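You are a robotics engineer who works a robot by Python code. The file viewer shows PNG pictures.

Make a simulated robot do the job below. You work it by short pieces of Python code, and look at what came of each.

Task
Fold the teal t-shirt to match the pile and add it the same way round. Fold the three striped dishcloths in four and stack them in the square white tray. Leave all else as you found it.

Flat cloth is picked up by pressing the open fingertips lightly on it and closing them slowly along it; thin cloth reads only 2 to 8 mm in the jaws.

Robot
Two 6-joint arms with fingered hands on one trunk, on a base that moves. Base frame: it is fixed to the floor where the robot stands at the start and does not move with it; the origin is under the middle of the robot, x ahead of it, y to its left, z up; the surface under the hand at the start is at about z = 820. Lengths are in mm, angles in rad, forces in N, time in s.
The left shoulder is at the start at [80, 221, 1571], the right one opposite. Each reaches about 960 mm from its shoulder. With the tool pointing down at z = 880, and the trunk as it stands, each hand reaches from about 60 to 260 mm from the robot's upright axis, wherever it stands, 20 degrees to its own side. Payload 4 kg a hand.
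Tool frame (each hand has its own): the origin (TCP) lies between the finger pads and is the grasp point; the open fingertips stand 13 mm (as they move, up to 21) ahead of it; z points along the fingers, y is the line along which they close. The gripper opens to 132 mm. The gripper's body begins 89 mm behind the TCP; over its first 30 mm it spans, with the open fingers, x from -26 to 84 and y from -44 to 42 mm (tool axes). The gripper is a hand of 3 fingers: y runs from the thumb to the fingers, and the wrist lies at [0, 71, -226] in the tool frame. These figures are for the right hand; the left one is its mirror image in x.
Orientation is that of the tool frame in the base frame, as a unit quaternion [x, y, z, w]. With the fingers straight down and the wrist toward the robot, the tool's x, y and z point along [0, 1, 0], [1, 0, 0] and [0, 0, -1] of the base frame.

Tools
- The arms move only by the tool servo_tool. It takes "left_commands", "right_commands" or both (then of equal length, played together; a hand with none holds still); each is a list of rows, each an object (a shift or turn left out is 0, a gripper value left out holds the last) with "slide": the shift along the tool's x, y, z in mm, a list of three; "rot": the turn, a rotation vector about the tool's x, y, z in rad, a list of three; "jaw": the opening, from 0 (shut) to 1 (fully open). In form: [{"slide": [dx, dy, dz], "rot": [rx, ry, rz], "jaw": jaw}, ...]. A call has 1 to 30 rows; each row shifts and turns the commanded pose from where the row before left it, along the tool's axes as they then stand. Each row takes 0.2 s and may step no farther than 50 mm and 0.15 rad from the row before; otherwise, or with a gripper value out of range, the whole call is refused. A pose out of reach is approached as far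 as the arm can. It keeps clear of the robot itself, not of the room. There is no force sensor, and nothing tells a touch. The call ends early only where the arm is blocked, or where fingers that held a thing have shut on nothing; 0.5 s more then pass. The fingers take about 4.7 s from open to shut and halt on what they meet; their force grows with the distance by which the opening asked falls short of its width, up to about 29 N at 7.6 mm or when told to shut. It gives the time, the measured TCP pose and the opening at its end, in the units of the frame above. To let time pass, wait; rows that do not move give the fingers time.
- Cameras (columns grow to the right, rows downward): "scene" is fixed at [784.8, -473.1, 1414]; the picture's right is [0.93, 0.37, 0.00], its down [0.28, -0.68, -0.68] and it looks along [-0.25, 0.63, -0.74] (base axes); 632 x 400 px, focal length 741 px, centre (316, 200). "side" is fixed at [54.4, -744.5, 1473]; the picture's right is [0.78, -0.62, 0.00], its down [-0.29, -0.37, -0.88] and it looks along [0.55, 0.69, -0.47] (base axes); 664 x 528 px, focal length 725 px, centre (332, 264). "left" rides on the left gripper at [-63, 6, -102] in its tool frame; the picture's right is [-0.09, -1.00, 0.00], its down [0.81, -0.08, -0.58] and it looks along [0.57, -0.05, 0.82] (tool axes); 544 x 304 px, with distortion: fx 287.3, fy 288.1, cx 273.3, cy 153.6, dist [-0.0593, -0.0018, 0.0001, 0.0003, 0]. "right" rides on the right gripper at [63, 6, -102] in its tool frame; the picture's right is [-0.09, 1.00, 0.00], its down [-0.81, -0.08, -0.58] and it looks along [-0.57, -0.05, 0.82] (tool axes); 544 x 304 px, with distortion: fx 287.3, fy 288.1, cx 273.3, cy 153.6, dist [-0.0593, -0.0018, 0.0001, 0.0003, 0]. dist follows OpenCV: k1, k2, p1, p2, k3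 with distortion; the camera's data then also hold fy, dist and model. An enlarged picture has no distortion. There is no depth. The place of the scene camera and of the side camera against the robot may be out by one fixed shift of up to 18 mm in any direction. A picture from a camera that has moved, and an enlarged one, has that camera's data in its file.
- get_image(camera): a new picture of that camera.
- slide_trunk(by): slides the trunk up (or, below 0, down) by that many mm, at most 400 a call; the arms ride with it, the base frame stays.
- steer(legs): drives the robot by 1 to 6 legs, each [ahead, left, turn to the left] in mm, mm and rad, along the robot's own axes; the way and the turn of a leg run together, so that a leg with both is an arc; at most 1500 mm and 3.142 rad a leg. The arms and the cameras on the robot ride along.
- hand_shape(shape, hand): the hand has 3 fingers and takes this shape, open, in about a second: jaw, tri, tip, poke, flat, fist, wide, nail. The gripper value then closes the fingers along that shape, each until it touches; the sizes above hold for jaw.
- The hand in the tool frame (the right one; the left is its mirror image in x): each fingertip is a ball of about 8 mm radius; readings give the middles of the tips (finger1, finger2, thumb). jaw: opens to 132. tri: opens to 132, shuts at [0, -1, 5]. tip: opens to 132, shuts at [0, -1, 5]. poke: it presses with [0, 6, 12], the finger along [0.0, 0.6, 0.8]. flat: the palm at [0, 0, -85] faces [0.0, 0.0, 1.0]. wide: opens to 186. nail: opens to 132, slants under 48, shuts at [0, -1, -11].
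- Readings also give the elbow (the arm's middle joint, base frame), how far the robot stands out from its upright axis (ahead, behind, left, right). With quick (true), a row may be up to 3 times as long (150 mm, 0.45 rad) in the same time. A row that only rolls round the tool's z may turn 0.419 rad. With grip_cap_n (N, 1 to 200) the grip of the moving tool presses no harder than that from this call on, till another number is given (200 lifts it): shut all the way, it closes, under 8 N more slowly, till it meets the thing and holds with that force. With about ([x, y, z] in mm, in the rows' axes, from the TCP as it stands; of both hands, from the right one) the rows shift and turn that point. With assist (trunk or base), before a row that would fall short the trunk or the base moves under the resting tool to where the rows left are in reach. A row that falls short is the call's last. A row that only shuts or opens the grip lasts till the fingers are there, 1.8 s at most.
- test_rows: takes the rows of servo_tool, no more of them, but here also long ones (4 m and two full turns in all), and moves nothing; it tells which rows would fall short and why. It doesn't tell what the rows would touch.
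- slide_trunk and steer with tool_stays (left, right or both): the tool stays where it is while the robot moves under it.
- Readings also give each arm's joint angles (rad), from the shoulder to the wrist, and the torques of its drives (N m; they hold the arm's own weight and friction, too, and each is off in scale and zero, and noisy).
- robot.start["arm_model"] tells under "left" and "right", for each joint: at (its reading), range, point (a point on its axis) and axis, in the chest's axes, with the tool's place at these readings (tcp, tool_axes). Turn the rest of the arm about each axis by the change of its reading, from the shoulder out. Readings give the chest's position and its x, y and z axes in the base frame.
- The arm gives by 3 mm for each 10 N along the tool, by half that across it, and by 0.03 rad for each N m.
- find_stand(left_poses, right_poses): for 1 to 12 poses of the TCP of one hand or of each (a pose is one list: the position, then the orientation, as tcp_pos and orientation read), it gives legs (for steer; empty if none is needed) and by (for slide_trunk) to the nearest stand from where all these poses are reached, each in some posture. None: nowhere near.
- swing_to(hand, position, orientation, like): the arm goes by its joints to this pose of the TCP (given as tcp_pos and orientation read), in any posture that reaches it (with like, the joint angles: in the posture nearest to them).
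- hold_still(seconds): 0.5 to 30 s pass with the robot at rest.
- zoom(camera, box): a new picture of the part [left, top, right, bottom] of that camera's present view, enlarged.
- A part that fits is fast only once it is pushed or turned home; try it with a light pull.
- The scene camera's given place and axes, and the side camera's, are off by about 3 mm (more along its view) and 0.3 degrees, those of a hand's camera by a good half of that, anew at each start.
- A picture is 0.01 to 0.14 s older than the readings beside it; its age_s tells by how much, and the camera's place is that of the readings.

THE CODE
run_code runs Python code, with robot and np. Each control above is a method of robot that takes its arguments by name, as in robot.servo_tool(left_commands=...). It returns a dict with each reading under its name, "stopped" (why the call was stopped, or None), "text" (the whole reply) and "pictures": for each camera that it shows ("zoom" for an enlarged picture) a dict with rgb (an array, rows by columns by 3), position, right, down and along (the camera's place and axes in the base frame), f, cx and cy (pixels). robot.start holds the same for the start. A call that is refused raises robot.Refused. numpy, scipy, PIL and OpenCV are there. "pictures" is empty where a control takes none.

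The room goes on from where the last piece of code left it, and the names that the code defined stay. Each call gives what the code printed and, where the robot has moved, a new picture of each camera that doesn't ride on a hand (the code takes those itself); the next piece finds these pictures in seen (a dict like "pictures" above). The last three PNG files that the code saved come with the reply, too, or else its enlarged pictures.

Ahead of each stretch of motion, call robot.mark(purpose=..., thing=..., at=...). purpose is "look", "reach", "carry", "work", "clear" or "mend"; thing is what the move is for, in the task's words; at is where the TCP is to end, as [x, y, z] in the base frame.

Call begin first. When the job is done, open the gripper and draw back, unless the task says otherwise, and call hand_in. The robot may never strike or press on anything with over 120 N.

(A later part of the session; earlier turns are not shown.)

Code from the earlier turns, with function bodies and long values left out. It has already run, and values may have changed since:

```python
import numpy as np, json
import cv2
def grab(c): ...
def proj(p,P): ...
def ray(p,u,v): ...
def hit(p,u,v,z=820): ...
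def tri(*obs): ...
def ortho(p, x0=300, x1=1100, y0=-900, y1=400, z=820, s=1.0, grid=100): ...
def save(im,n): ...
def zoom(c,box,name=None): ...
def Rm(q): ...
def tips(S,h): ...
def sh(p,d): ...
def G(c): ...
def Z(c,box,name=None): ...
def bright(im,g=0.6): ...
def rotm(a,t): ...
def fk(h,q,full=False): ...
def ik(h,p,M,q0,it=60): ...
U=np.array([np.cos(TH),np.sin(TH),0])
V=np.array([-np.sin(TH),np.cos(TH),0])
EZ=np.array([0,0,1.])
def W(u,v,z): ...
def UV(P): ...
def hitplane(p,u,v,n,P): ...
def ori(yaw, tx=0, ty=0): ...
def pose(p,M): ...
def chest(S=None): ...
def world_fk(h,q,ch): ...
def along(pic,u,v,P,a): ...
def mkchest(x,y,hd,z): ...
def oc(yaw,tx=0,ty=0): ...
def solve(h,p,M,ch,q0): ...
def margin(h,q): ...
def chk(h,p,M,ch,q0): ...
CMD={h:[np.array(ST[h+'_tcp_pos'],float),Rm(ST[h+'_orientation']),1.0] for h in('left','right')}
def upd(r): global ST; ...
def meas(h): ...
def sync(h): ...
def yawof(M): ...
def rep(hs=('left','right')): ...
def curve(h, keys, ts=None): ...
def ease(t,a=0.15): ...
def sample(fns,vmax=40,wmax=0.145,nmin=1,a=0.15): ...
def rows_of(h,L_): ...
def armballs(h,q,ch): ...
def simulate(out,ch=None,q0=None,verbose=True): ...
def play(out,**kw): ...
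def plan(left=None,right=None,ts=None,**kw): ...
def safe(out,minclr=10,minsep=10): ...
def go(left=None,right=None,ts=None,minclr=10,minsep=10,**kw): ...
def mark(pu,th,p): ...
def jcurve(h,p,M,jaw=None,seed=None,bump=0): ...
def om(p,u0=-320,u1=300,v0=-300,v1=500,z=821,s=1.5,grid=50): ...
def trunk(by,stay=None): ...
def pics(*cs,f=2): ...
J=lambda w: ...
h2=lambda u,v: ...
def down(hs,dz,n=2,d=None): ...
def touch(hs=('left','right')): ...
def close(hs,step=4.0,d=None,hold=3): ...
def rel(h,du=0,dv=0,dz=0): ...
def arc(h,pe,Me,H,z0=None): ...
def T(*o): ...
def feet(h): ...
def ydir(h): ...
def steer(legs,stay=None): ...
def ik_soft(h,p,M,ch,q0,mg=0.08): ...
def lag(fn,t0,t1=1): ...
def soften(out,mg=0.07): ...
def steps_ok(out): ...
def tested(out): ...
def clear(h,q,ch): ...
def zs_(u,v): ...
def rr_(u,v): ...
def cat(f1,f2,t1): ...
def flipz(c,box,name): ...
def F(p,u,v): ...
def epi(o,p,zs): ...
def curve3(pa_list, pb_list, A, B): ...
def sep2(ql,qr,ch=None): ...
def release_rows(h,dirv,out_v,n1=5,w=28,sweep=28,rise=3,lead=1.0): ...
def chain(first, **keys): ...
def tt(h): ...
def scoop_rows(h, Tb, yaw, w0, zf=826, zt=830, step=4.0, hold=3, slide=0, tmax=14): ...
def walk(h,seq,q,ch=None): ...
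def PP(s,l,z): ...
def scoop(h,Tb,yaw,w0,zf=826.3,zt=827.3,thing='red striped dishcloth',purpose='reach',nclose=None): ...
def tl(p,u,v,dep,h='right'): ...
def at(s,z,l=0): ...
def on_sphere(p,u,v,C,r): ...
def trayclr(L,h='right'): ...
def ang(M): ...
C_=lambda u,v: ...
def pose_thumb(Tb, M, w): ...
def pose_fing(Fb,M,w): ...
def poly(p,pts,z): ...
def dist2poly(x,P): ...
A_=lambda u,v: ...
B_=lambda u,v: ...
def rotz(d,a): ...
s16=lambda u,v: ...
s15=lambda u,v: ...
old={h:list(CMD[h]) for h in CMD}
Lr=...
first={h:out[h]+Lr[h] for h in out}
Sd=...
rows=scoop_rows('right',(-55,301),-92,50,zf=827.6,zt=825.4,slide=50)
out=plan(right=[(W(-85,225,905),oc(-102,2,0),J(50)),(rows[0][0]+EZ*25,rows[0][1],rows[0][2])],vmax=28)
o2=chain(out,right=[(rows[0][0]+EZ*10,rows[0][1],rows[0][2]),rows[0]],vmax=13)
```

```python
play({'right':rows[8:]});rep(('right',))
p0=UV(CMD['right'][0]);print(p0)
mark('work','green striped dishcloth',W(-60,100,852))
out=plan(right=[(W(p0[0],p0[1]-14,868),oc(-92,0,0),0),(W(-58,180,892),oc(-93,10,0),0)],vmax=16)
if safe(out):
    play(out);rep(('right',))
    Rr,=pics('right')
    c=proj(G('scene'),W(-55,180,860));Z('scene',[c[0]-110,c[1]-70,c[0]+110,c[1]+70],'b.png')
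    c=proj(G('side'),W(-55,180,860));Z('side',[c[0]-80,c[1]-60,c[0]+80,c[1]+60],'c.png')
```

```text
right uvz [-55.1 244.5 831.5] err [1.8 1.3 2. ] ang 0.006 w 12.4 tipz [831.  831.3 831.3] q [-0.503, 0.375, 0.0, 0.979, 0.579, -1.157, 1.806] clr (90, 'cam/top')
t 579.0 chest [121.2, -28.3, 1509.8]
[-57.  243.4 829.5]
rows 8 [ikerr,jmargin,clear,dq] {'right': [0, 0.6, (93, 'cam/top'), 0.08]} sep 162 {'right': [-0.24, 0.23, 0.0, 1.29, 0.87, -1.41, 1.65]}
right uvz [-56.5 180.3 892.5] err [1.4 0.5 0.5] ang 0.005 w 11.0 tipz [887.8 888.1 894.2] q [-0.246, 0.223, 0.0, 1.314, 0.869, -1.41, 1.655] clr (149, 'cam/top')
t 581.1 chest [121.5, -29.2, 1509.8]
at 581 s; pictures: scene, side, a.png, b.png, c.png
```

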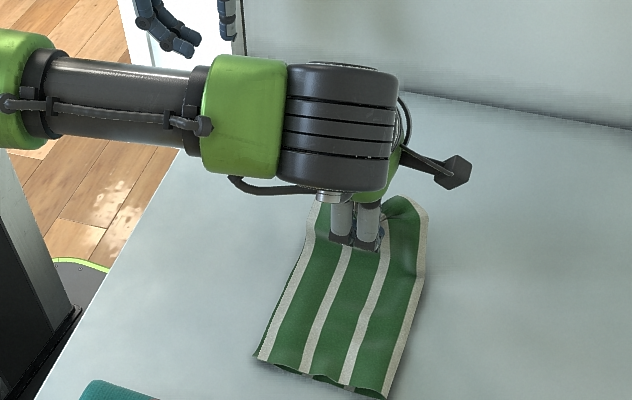

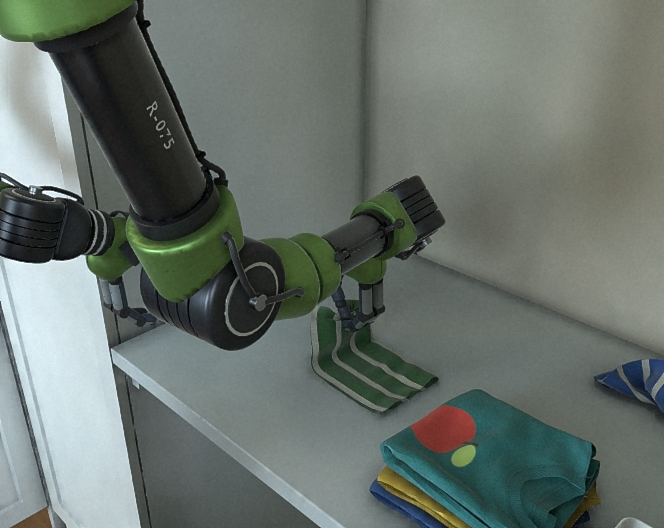

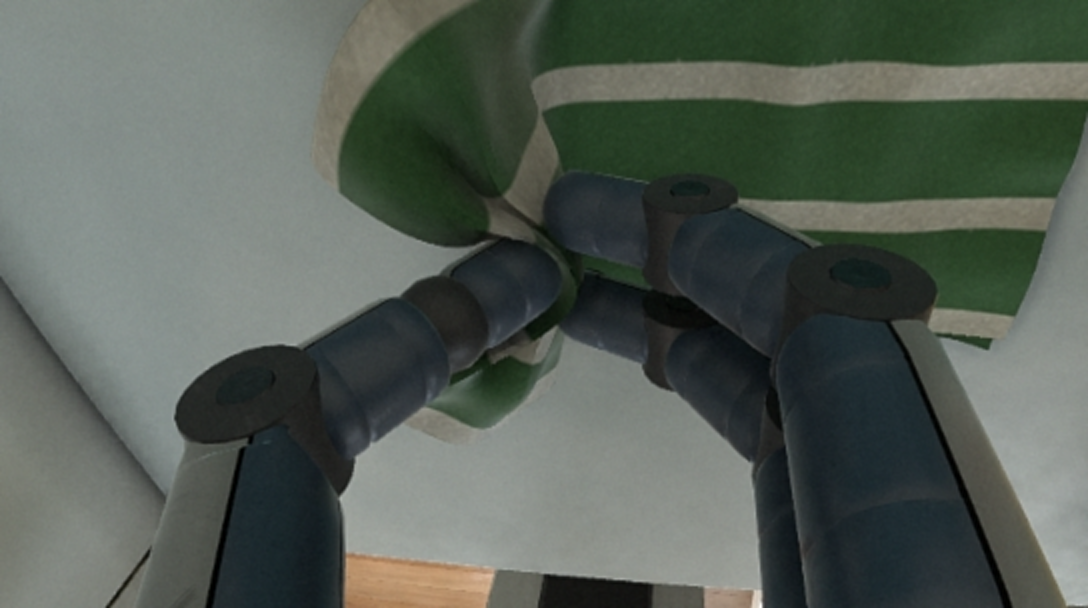

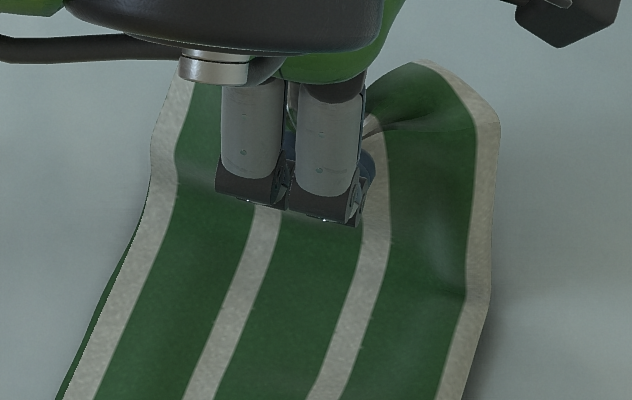

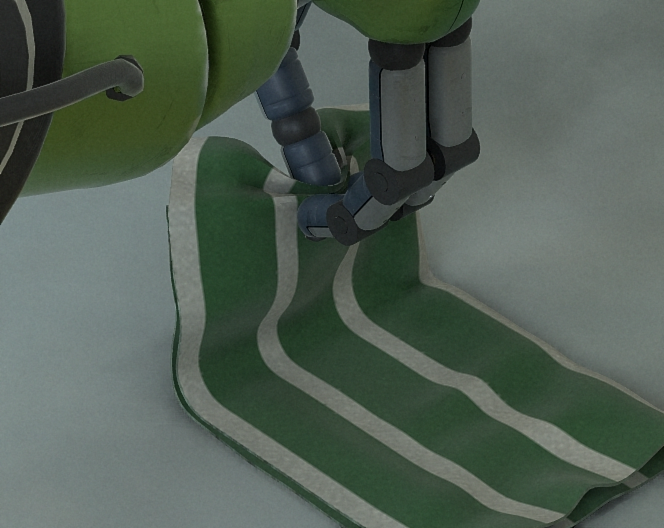

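```python
S=G('scene')
nr=UV(hit(S,253,358,z=823));fr=UV(hit(S,386,397,z=824));print(nr,fr,UV(hit(Rr,*h2(990,349),z=823)),UV(hit(Rr,*h2(1086,110),z=825)))
ve=(nr[1]+fr[1])/2;um=(nr[0]+fr[0])/2;print(um,ve)
out=plan(right=[(W(um+1,ve+92,882),oc(-93,21,0),0),(W(um,ve+62,854),oc(-93,30,0),0)],vmax=14)
if safe(out):
    play(out);rep(('right',))
    Rr,S=pics('right','scene')
    Sd=G('side');save(np.hstack([om(p_,-160,40,0,240,z=826,s=2,grid=20) for p_ in(S,Sd,Rr)]),'c.png')
```

```text
[-128.7   51.5  823. ] [ -3.3  44.2 824. ] [-133.3   48.4  823. ] [-51.   45.8 825. ]
-66.0 47.85
rows 8 [ikerr,jmargin,clear,dq] {'right': [0, 0.44, (63, 'wrist/top'), 0.1]} sep 200 {'right': [0.05, 0.29, 0.0, 0.94, 1.2, -1.57, 1.21]}
right uvz [-65.1 109.6 854.5] err [ 0.9 -0.2  0.5] ang 0.008 w 10.9 tipz [848.7 848.2 858.3] q [0.051, 0.279, 0.0, 0.972, 1.199, -1.567, 1.223] clr (66, 'wrist/top')
t 583.3 chest [121.6, -29.3, 1509.8]
at 583 s; pictures: scene, side, a.png, b.png, c.png
```

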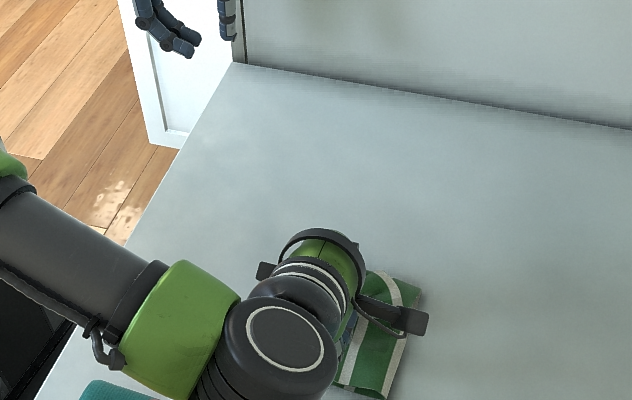

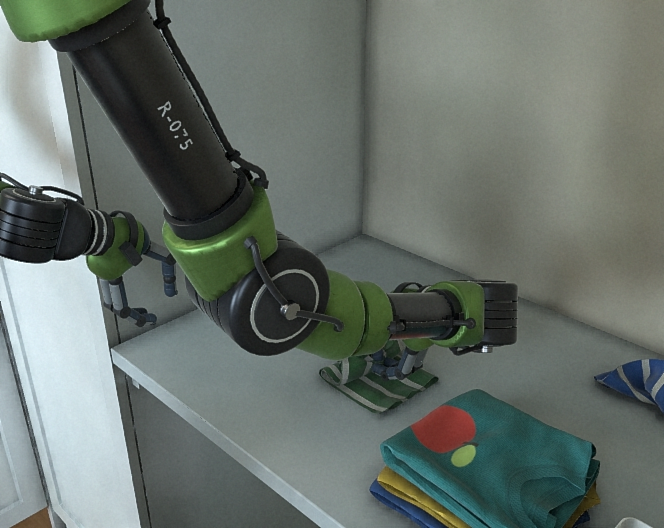

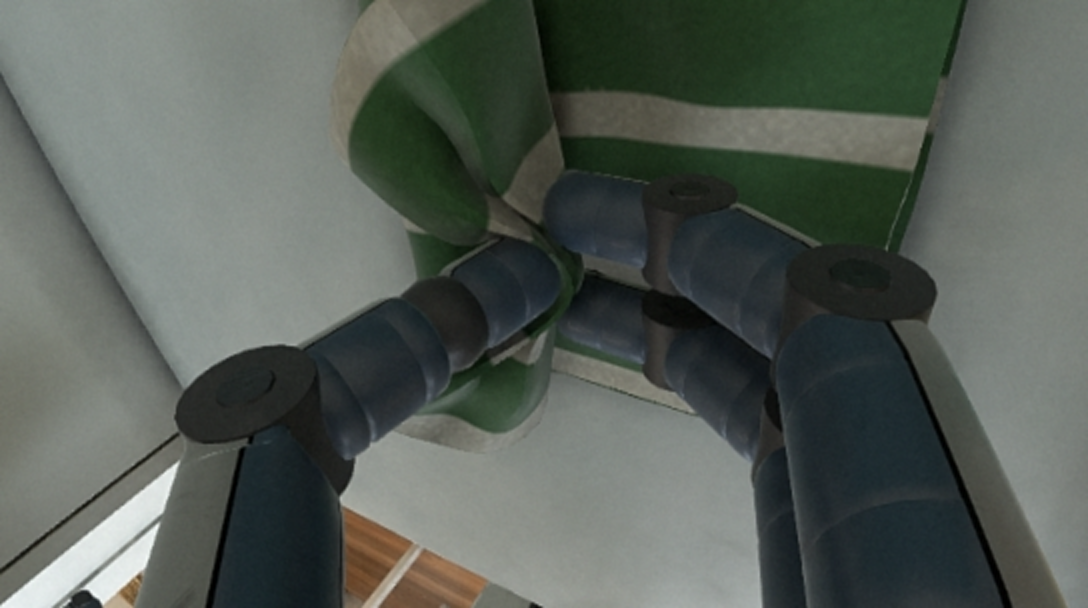

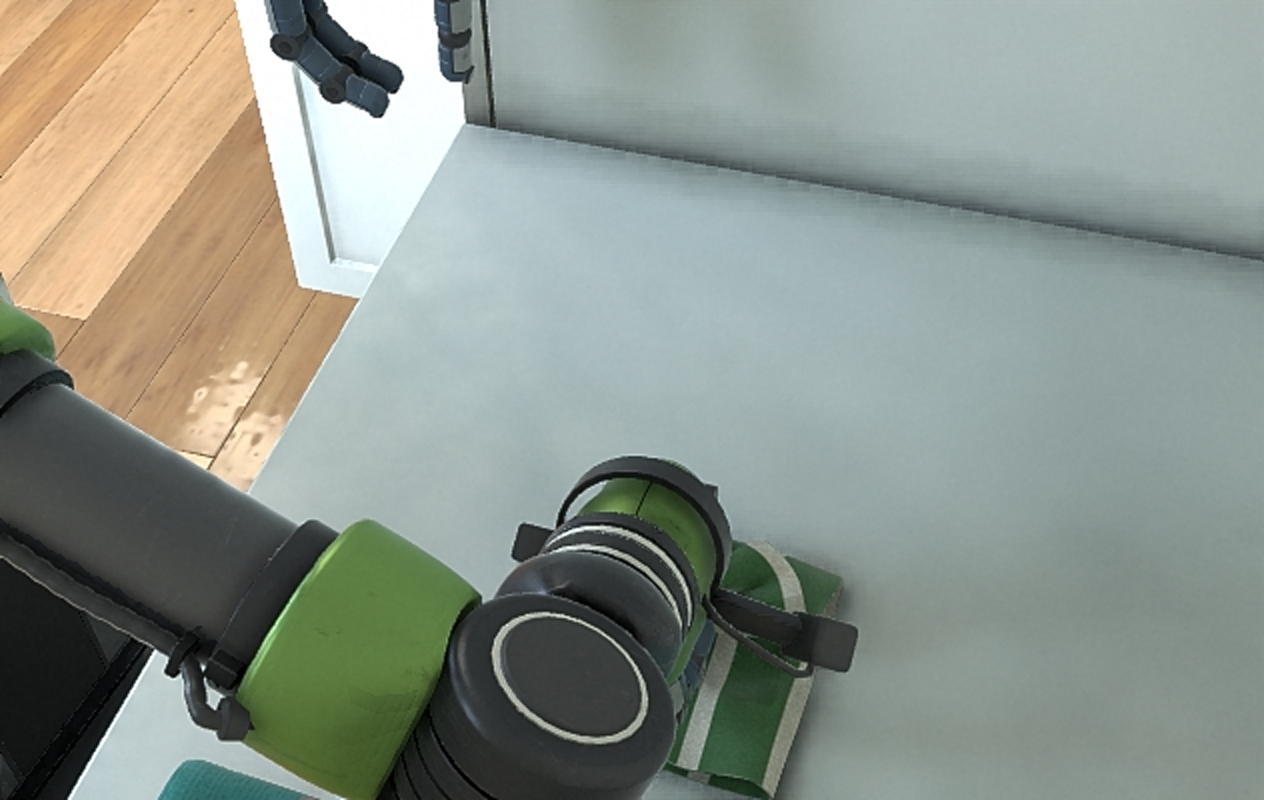

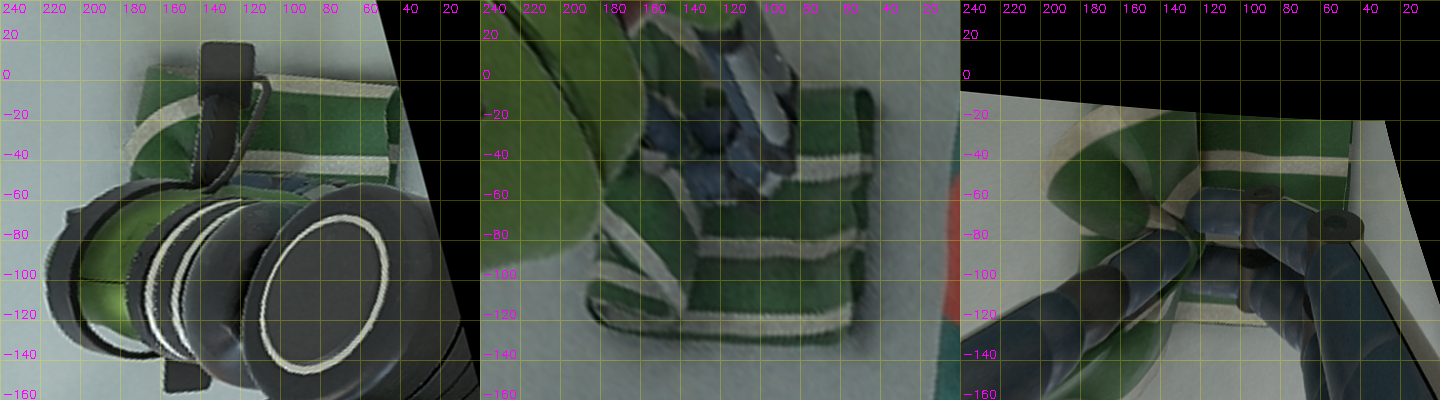

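```python
Mf=oc(-93,32,0);dn=ydir('right')
out=plan(right=[(W(-66.5,101.5,852),Mf,0)],vmax=5,nmin=2)
old=list(CMD['right']);CMD['right']=list(out['right'][-1])
Lr=release_rows('right',dn,U*0,n1=4,w=26,sweep=28,rise=5);CMD['right']=old
pe=Lr[-1][0]
first={'right':out['right']+Lr}
o2=chain(first,right=[(pe+dn*14+EZ*14,oc(-95,26,0),J(36)),(pe+dn*16+EZ*40-U*10,oc(-105,14,0),J(44)),(W(-105,66,905),oc(-135,0,0),J(48))],vmax=16)
def pileclr(L):
    worst=999
    for p,M,j in L:
        w=j*132
        for c,r in[((s*13,w/2+25,-10),12.5) for s in(-1,1)]+[((s*13,w*.4+41,-42),12) for s in(-1,1)]+[((s*13,w*.2+38,-80),14) for s in(-1,1)]+[((0,10,-140),48),((0,45,-190),40),((0,71,-226),45)]:
            u,v,z=UV(p+M@np.array(c,float));d=np.linalg.norm([max(0,u+25),max(0,v+18),max(0,z-885)])-r;worst=min(worst,d)
    return round(worst)
print('pile',pileclr(o2['right']))
if safe(o2,minclr=10) and pileclr(o2['right'])>5:
    play({'right':o2['right'][:2]});mark('clear','green striped dishcloth',W(-105,66,905));play({'right':o2['right'][2:]});rep(('right',))
    S,Sd,Rr=pics('scene','side','right')
```

```text
pile -9
rows 19 [ikerr,jmargin,clear,dq] {'right': [0, 0.34, (29, 'palm/top'), 0.18]} sep 214 {'right': [-0.12, -0.04, 0.0, 1.7, 0.51, -1.18, 2.28]}
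at 583 s; pictures: none, as the robot has not moved
```

```python
old=list(CMD['right']);CMD['right']=list(out['right'][-1])
Lr=release_rows('right',dn,U*0,n1=4,w=26,sweep=28,rise=8);CMD['right']=old
pe=Lr[-1][0]
first={'right':out['right']+Lr}
o2=chain(first,right=[(pe+dn*8+EZ*16,oc(-95,24,0),J(34)),(pe+dn*7+EZ*40-U*12,oc(-106,12,0),J(42)),(W(-105,68,905),oc(-135,0,0),J(48))],vmax=16)
print('pile',pileclr(o2['right']))
if safe(o2,minclr=10) and pileclr(o2['right'])>=0:
    play({'right':o2['right'][:2]});mark('clear','green striped dishcloth',W(-105,68,905));play({'right':o2['right'][2:]});rep(('right',))
    S,Sd,Rr=pics('scene','side','right')
```

```text
pile -7
rows 17 [ikerr,jmargin,clear,dq] {'right': [0, 0.33, (30, 'palm/top'), 0.22]} sep 214 {'right': [-0.13, -0.04, 0.0, 1.7, 0.51, -1.18, 2.29]}
at 583 s; pictures: none, as the robot has not moved
```

```python
Sd=G('side');Lc=G('left')
Sz=Z('side',[430,370,540,450]);save(cv2.resize(Sz['rgb'],None,fx=1.5,fy=1.5,interpolation=cv2.INTER_CUBIC),'a.png')
Lz=Z('left',[220,240,380,304]);save(cv2.resize(Lz['rgb'],None,fx=2,fy=2,interpolation=cv2.INTER_CUBIC),'b.png')
for p,M,j in o2['right'][6:13]:
    w=j*132
    print(UV(p),[ (UV(p+M@np.array(c,float))[1:].round().tolist()) for c in[(0,w/2+25,-10),(0,w*.4+41,-42),(0,w*.2+38,-80),(0,10,-140)]])
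```

```text
[-67.7  79.2 854.7] [[41.0, 843.0], [13.0, 863.0], [0.0, 900.0], [-3.0, 968.0]]
[-68.2  69.9 857.3] [[31.0, 845.0], [3.0, 865.0], [-10.0, 902.0], [-13.0, 971.0]]
[-68.6  60.6 860. ] [[21.0, 847.0], [-7.0, 868.0], [-19.0, 904.0], [-22.0, 973.0]]
[-68.7  56.  867. ] [[14.0, 856.0], [-12.0, 878.0], [-22.0, 916.0], [-20.0, 985.0]]
[-70.1  52.6 881.9] [[6.0, 874.0], [-16.0, 900.0], [-19.0, 939.0], [-8.0, 1008.0]]
[-76.8  53.1 895.9] [[7.0, 893.0], [-12.0, 921.0], [-11.0, 961.0], [7.0, 1028.0]]
[-83.6  54.1 901. ] [[7.0, 902.0], [-9.0, 931.0], [-4.0, 971.0], [20.0, 1037.0]]
at 583 s; pictures: a.png, b.png
```

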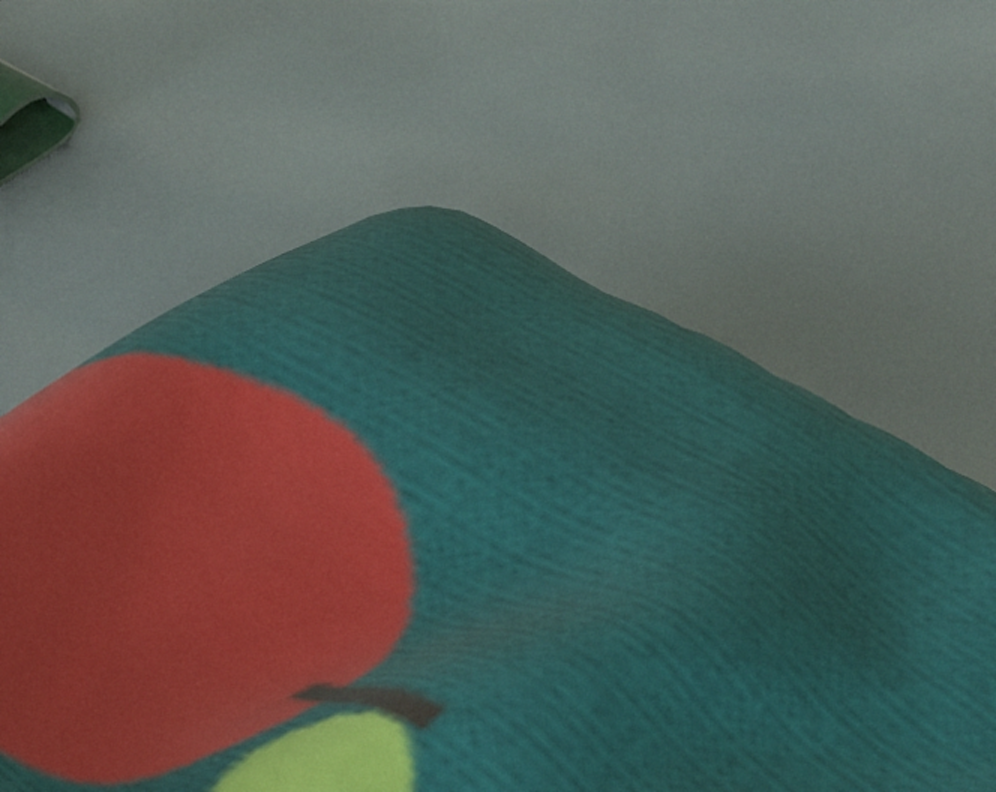

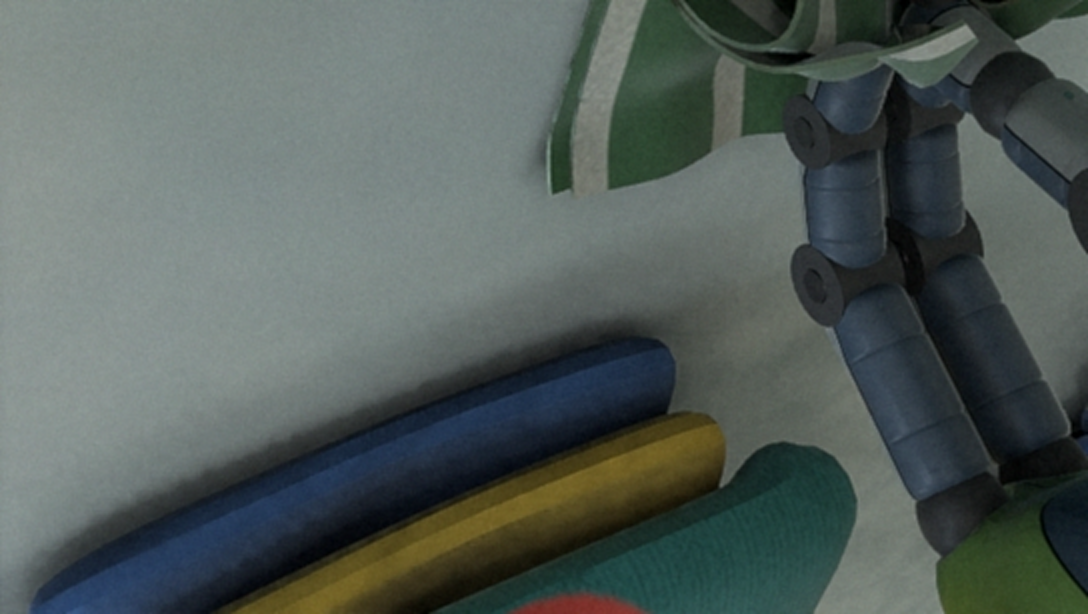

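```python
print(T((Sz,430/1.5,210/1.5),(Lz,*h2(820,455))))
old=list(CMD['right']);CMD['right']=list(out['right'][-1])
Lr=release_rows('right',dn,U*0,n1=4,w=26,sweep=24,rise=8);CMD['right']=old
pe=Lr[-1][0]
first={'right':out['right']+Lr}
o2=chain(first,right=[(pe+dn*8+EZ*16,oc(-95,24,0),J(34)),(pe+dn*8+EZ*40-U*12,oc(-106,12,0),J(42)),(W(-105,68,905),oc(-135,0,0),J(48))],vmax=16)
print('pile',pileclr(o2['right']))
if safe(o2,minclr=10) and pileclr(o2['right'])>=-4:
    play({'right':o2['right'][:2]});mark('clear','green striped dishcloth',W(-105,68,905));play({'right':o2['right'][2:]});rep(('right',))
    S,Sd,Rr=pics('scene','side','right')
```

```text
(array([-46.5, -44.9, 869.5]), [6.2, 6.2])
pile -3
rows 17 [ikerr,jmargin,clear,dq] {'right': [0, 0.34, (30, 'palm/top'), 0.22]} sep 214 {'right': [-0.13, -0.04, 0.0, 1.7, 0.51, -1.18, 2.29]}
right uvz [-103.    67.8  904.8] err [ 2.   0.  -0.2] ang 0.005 w 47.4 tipz [899.4 898.6 901.7] q [-0.133, -0.042, 0.0, 1.714, 0.506, -1.176, 2.292] clr (164, 'cam/top')
t 587.7 chest [121.0, -29.2, 1509.8]
at 588 s; pictures: scene, side, a.png, b.png, c.png
```

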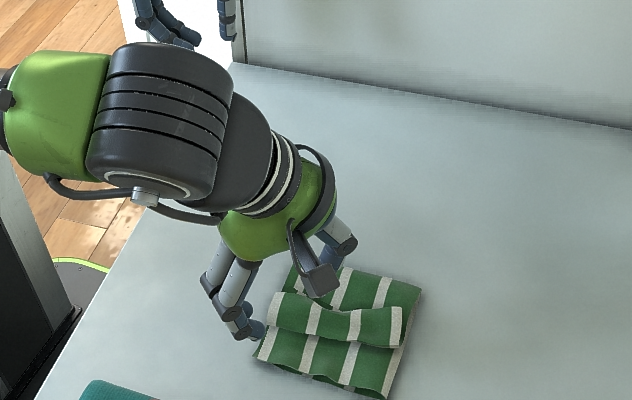

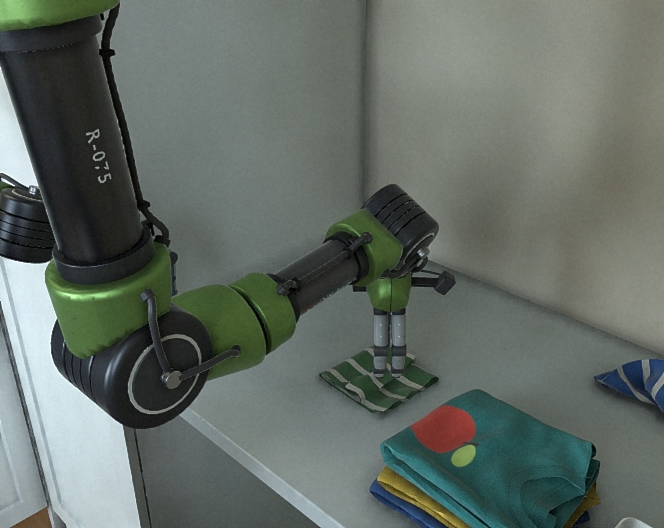

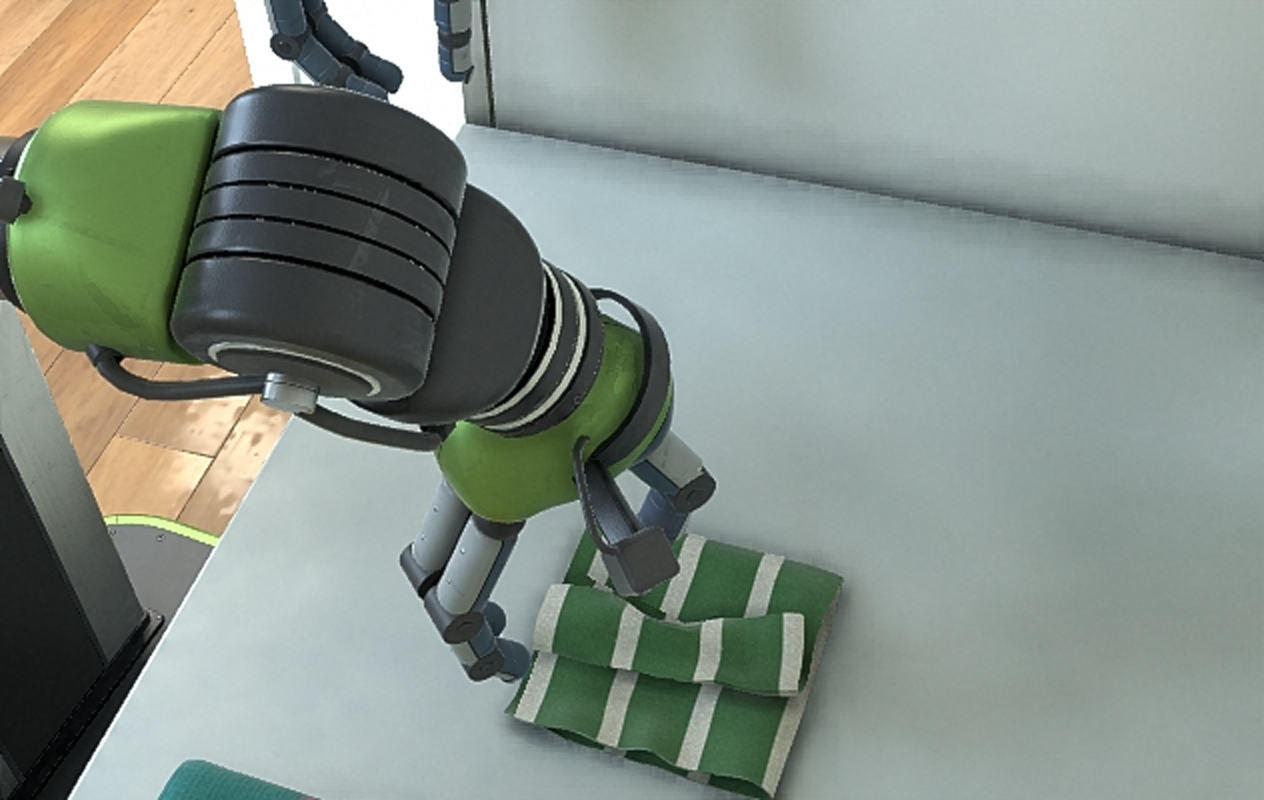

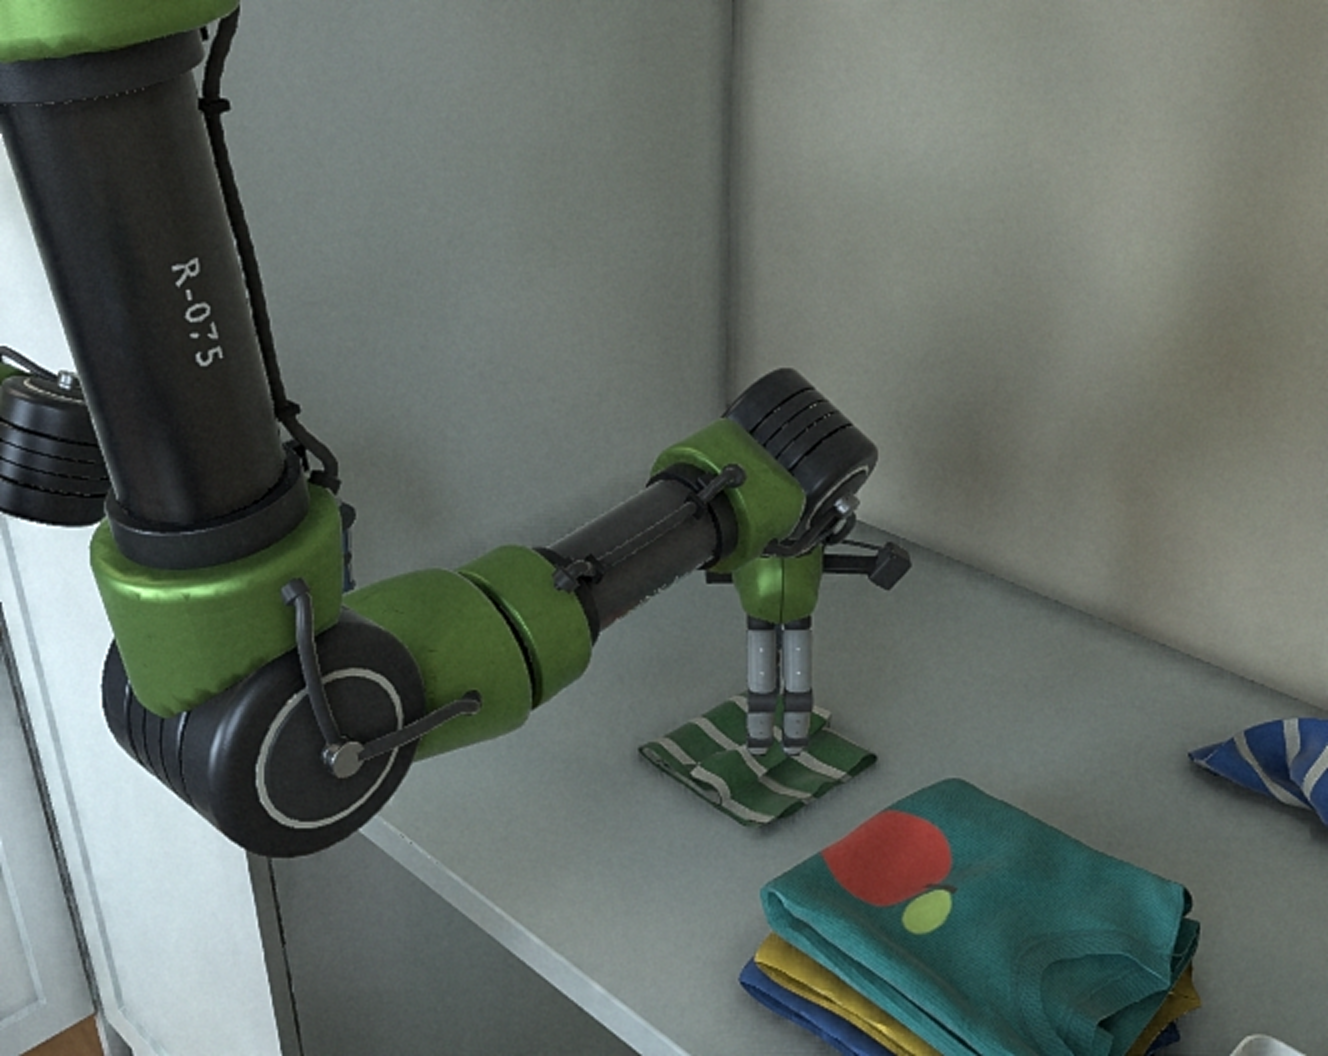

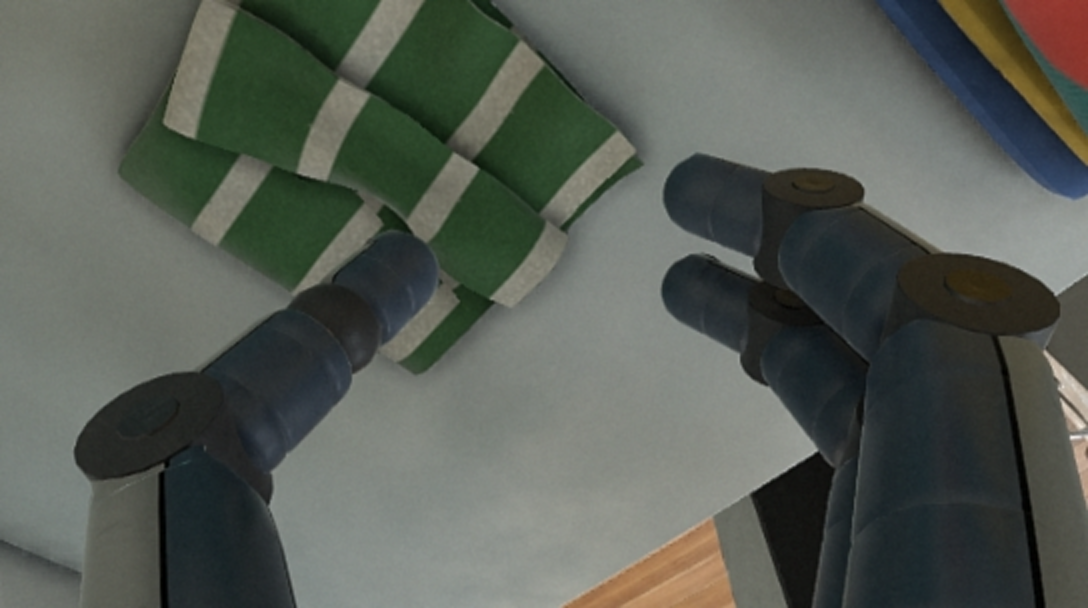

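```python
Rz=Z('right',[40,0,340,200]);save(cv2.resize(Rz['rgb'],None,fx=2,fy=2,interpolation=cv2.INTER_CUBIC),'a.png')
Sz=Z('side',[310,335,450,420]);save(cv2.resize(Sz['rgb'],None,fx=2,fy=2,interpolation=cv2.INTER_CUBIC),'b.png')
Lc=G('left');Lz=Z('left',[270,190,430,290]);save(cv2.resize(Lz['rgb'][::-1,::-1],None,fx=2,fy=2,interpolation=cv2.INTER_CUBIC),'c.png')
for nm,a,b in[('far tip',(803,614),(163,123)),('s1',(722,619),(298,171)),('s1b',(701,622),(328,180)),('near tip',(551,585),(513,307)),('spine far',(843,576),(119,172)),('open',(505,712),(643,164)),('inner near',(588,575),(458,301))]:
    print(nm,T((S,*h2(*a)),(Rr,*h2(*b))))
```

```text
far tip (array([ -7. , 127.9, 844.4]), [0.5, 0.5])
s1 (array([-44. , 123.9, 831.7]), [0.4, 0.4])
s1b (array([-53.4, 121. , 830.2]), [0.8, 0.8])
near tip (array([-126.9,  116.5,  839.9]), [0.8, 0.8])
spine far (array([  7. , 169.1, 823.9]), [0.2, 0.2])
open (array([-130.3,   52.7,  825.4]), [0.7, 0.7])
inner near (array([-114.3,  135.7,  826.6]), [0.6, 0.6])
at 588 s; pictures: a.png, b.png, c.png
```

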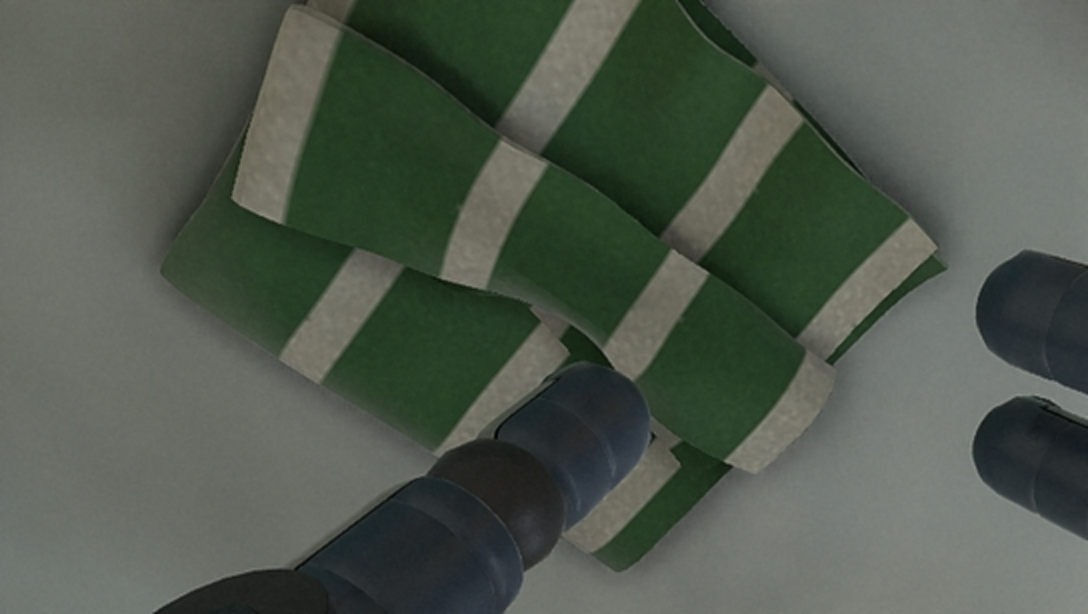

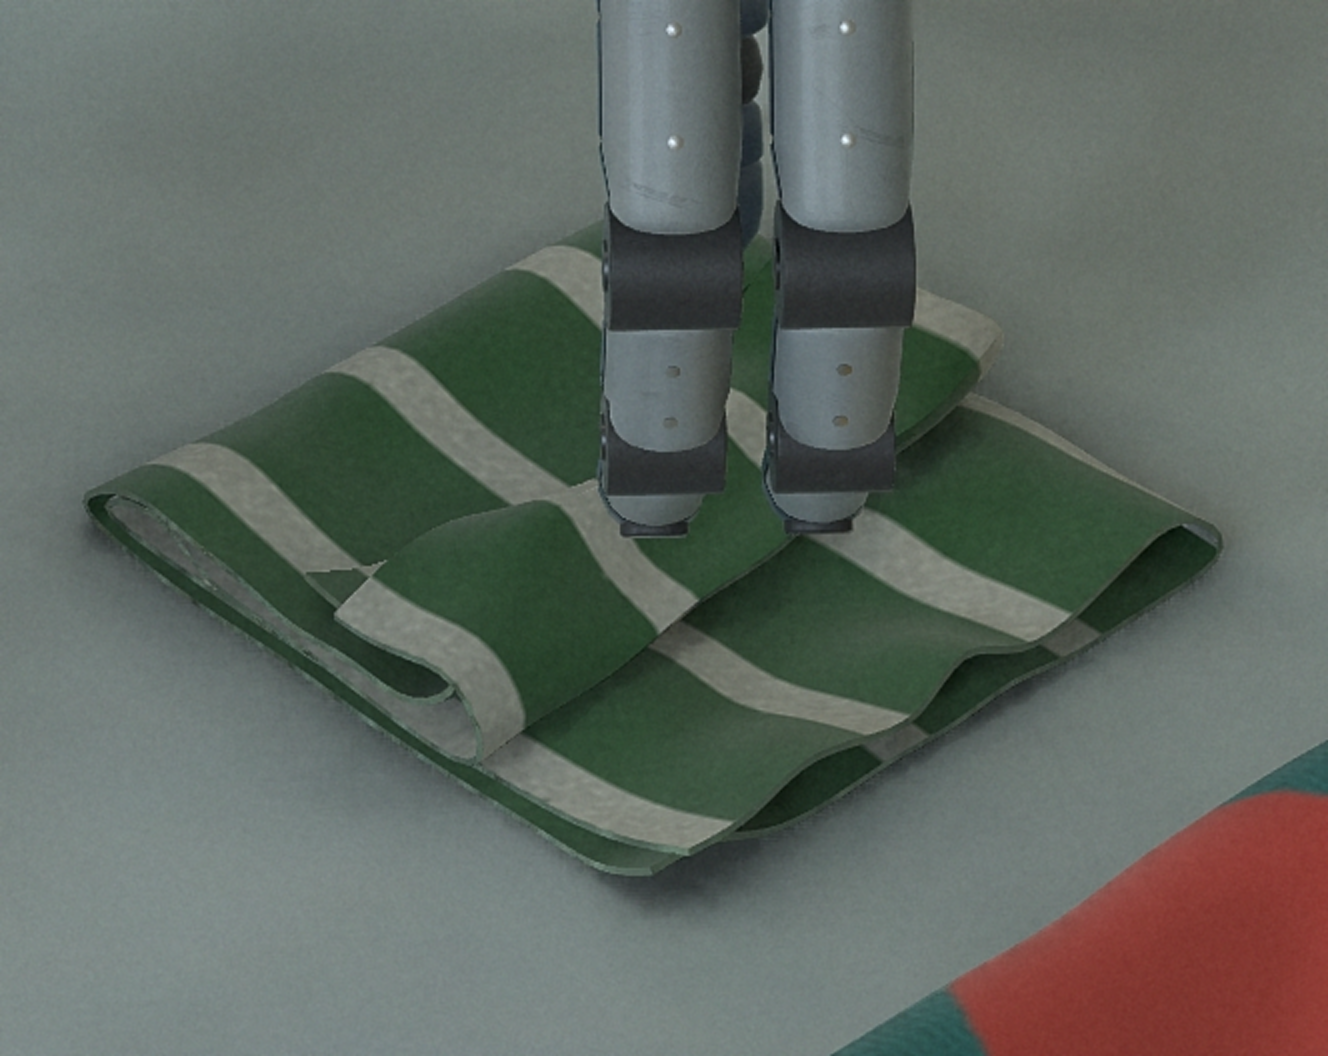

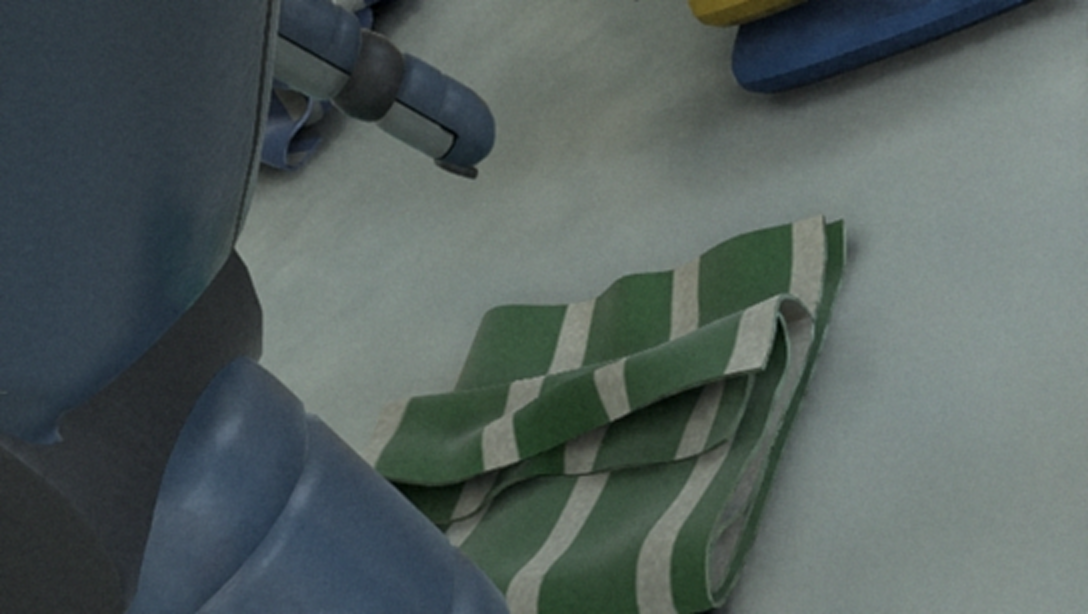

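```python
Mb=oc(-93,-25,0);wb=68
mark('mend','green striped dishcloth',pose_thumb((-65,68,839),Mb,wb))
out=plan(right=[(pose_thumb((-62,147,862),Mb,wb),Mb,J(wb)),(pose_thumb((-62,145,836),Mb,wb),Mb,J(wb))],ts=[0.72,1],vmax=16)
o2=chain(out,right=[(pose_thumb((-63,110,836),Mb,wb),Mb,J(wb)),(pose_thumb((-64,88,837.5),Mb,wb),Mb,J(wb))],vmax=10)
print('pile',pileclr(o2['right']))
if safe(o2,minclr=10):
    play(o2);rep(('right',));print(feet('right'))
    Rr,=pics('right')
    Sz=Z('side',[310,335,450,420]);save(cv2.resize(Sz['rgb'],None,fx=1.6,fy=1.6,interpolation=cv2.INTER_CUBIC),'b.png')
```

```text
pile 8
rows 17 [ikerr,jmargin,clear,dq] {'right': [0, 0.53, (108, 'cam/top'), 0.08]} sep 178 {'right': [-0.27, 0.24, 0.0, 1.26, 0.26, -1.45, 1.74]}
right uvz [-65.   51.4 859.3] err [ 0.9  0.5 -0.5] ang 0.003 w 67.0 tipz [872.6 872.1 837.5] q [-0.272, 0.229, 0.0, 1.279, 0.257, -1.456, 1.749] clr (111, 'cam/top')
t 591.5 chest [121.6, -29.1, 1509.8]
[[-54.6, 11.6, 872.6], [-78.7, 13.9, 872.1], [-62.6, 88.4, 837.5]]
at 592 s; pictures: scene, side, a.png, b.png
```

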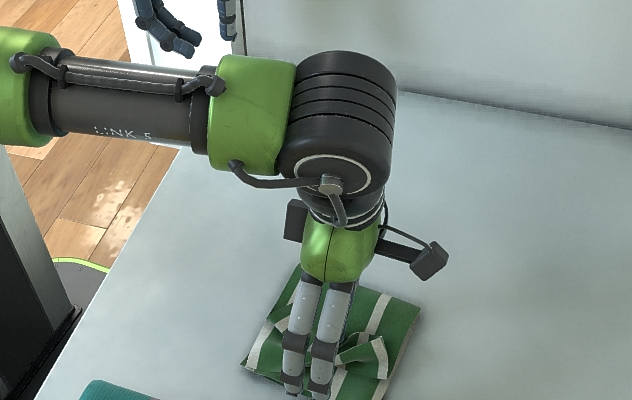

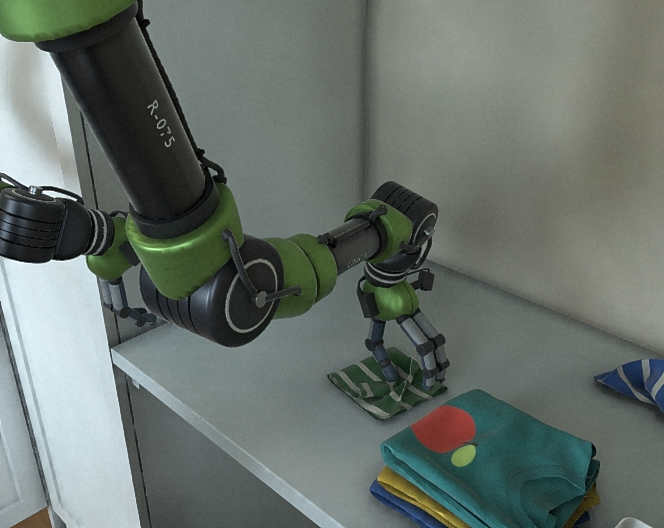

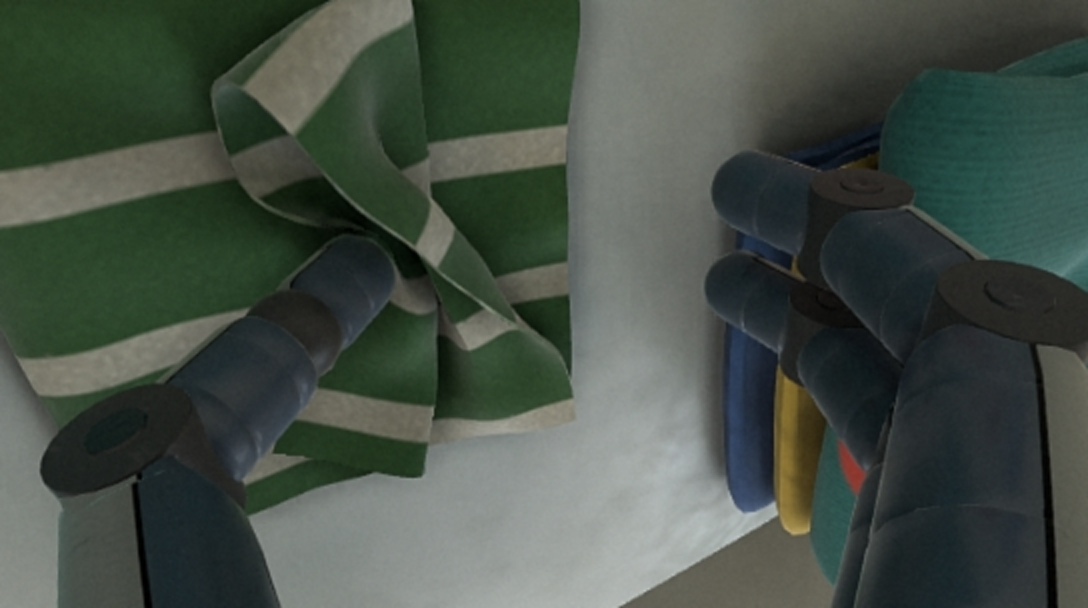

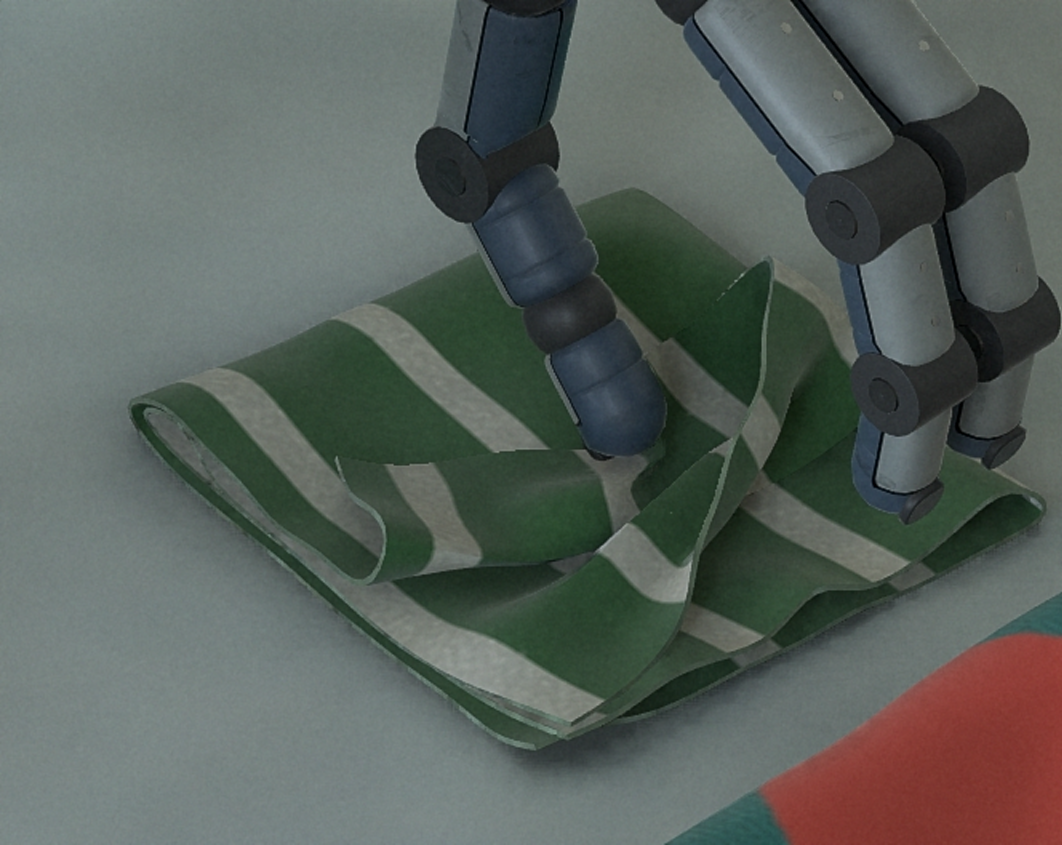

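```python
Mb2=oc(-93,-28,0)
out=plan(right=[(pose_thumb((-64,72,840),Mb,60),Mb,J(60)),(pose_thumb((-64,52,843),Mb2,52),Mb2,J(52)),(pose_thumb((-64,42,856),Mb2,48),Mb2,J(48))],vmax=10)
print('pile',pileclr(out['right']))
if safe(out,minclr=10) and pileclr(out['right'])>-4:
    play(out);rep(('right',));print(feet('right'))
    Rr,=pics('right')
    Sz=Z('side',[315,335,455,425]);save(cv2.resize(Sz['rgb'],None,fx=1.6,fy=1.6,interpolation=cv2.INTER_CUBIC),'b.png')
```

```text
pile -2
rows 6 [ikerr,jmargin,clear,dq] {'right': [0, 0.49, (110, 'cam/top'), 0.03]} sep 196 {'right': [-0.22, 0.23, 0.0, 1.32, 0.21, -1.52, 1.71]}
right uvz [-64.3  14.7 875.1] err [ 1.2 -0.1 -0.4] ang 0.002 w 48.0 tipz [884.7 885.5 855.3] q [-0.216, 0.218, 0.0, 1.335, 0.209, -1.52, 1.71] clr (125, 'cam/top')
t 593.7 chest [121.6, -29.1, 1509.8]
[[-52.8, -15.2, 884.7], [-77.6, -15.3, 885.5], [-62.9, 42.0, 855.3]]
at 594 s; pictures: scene, side, a.png, b.png
```

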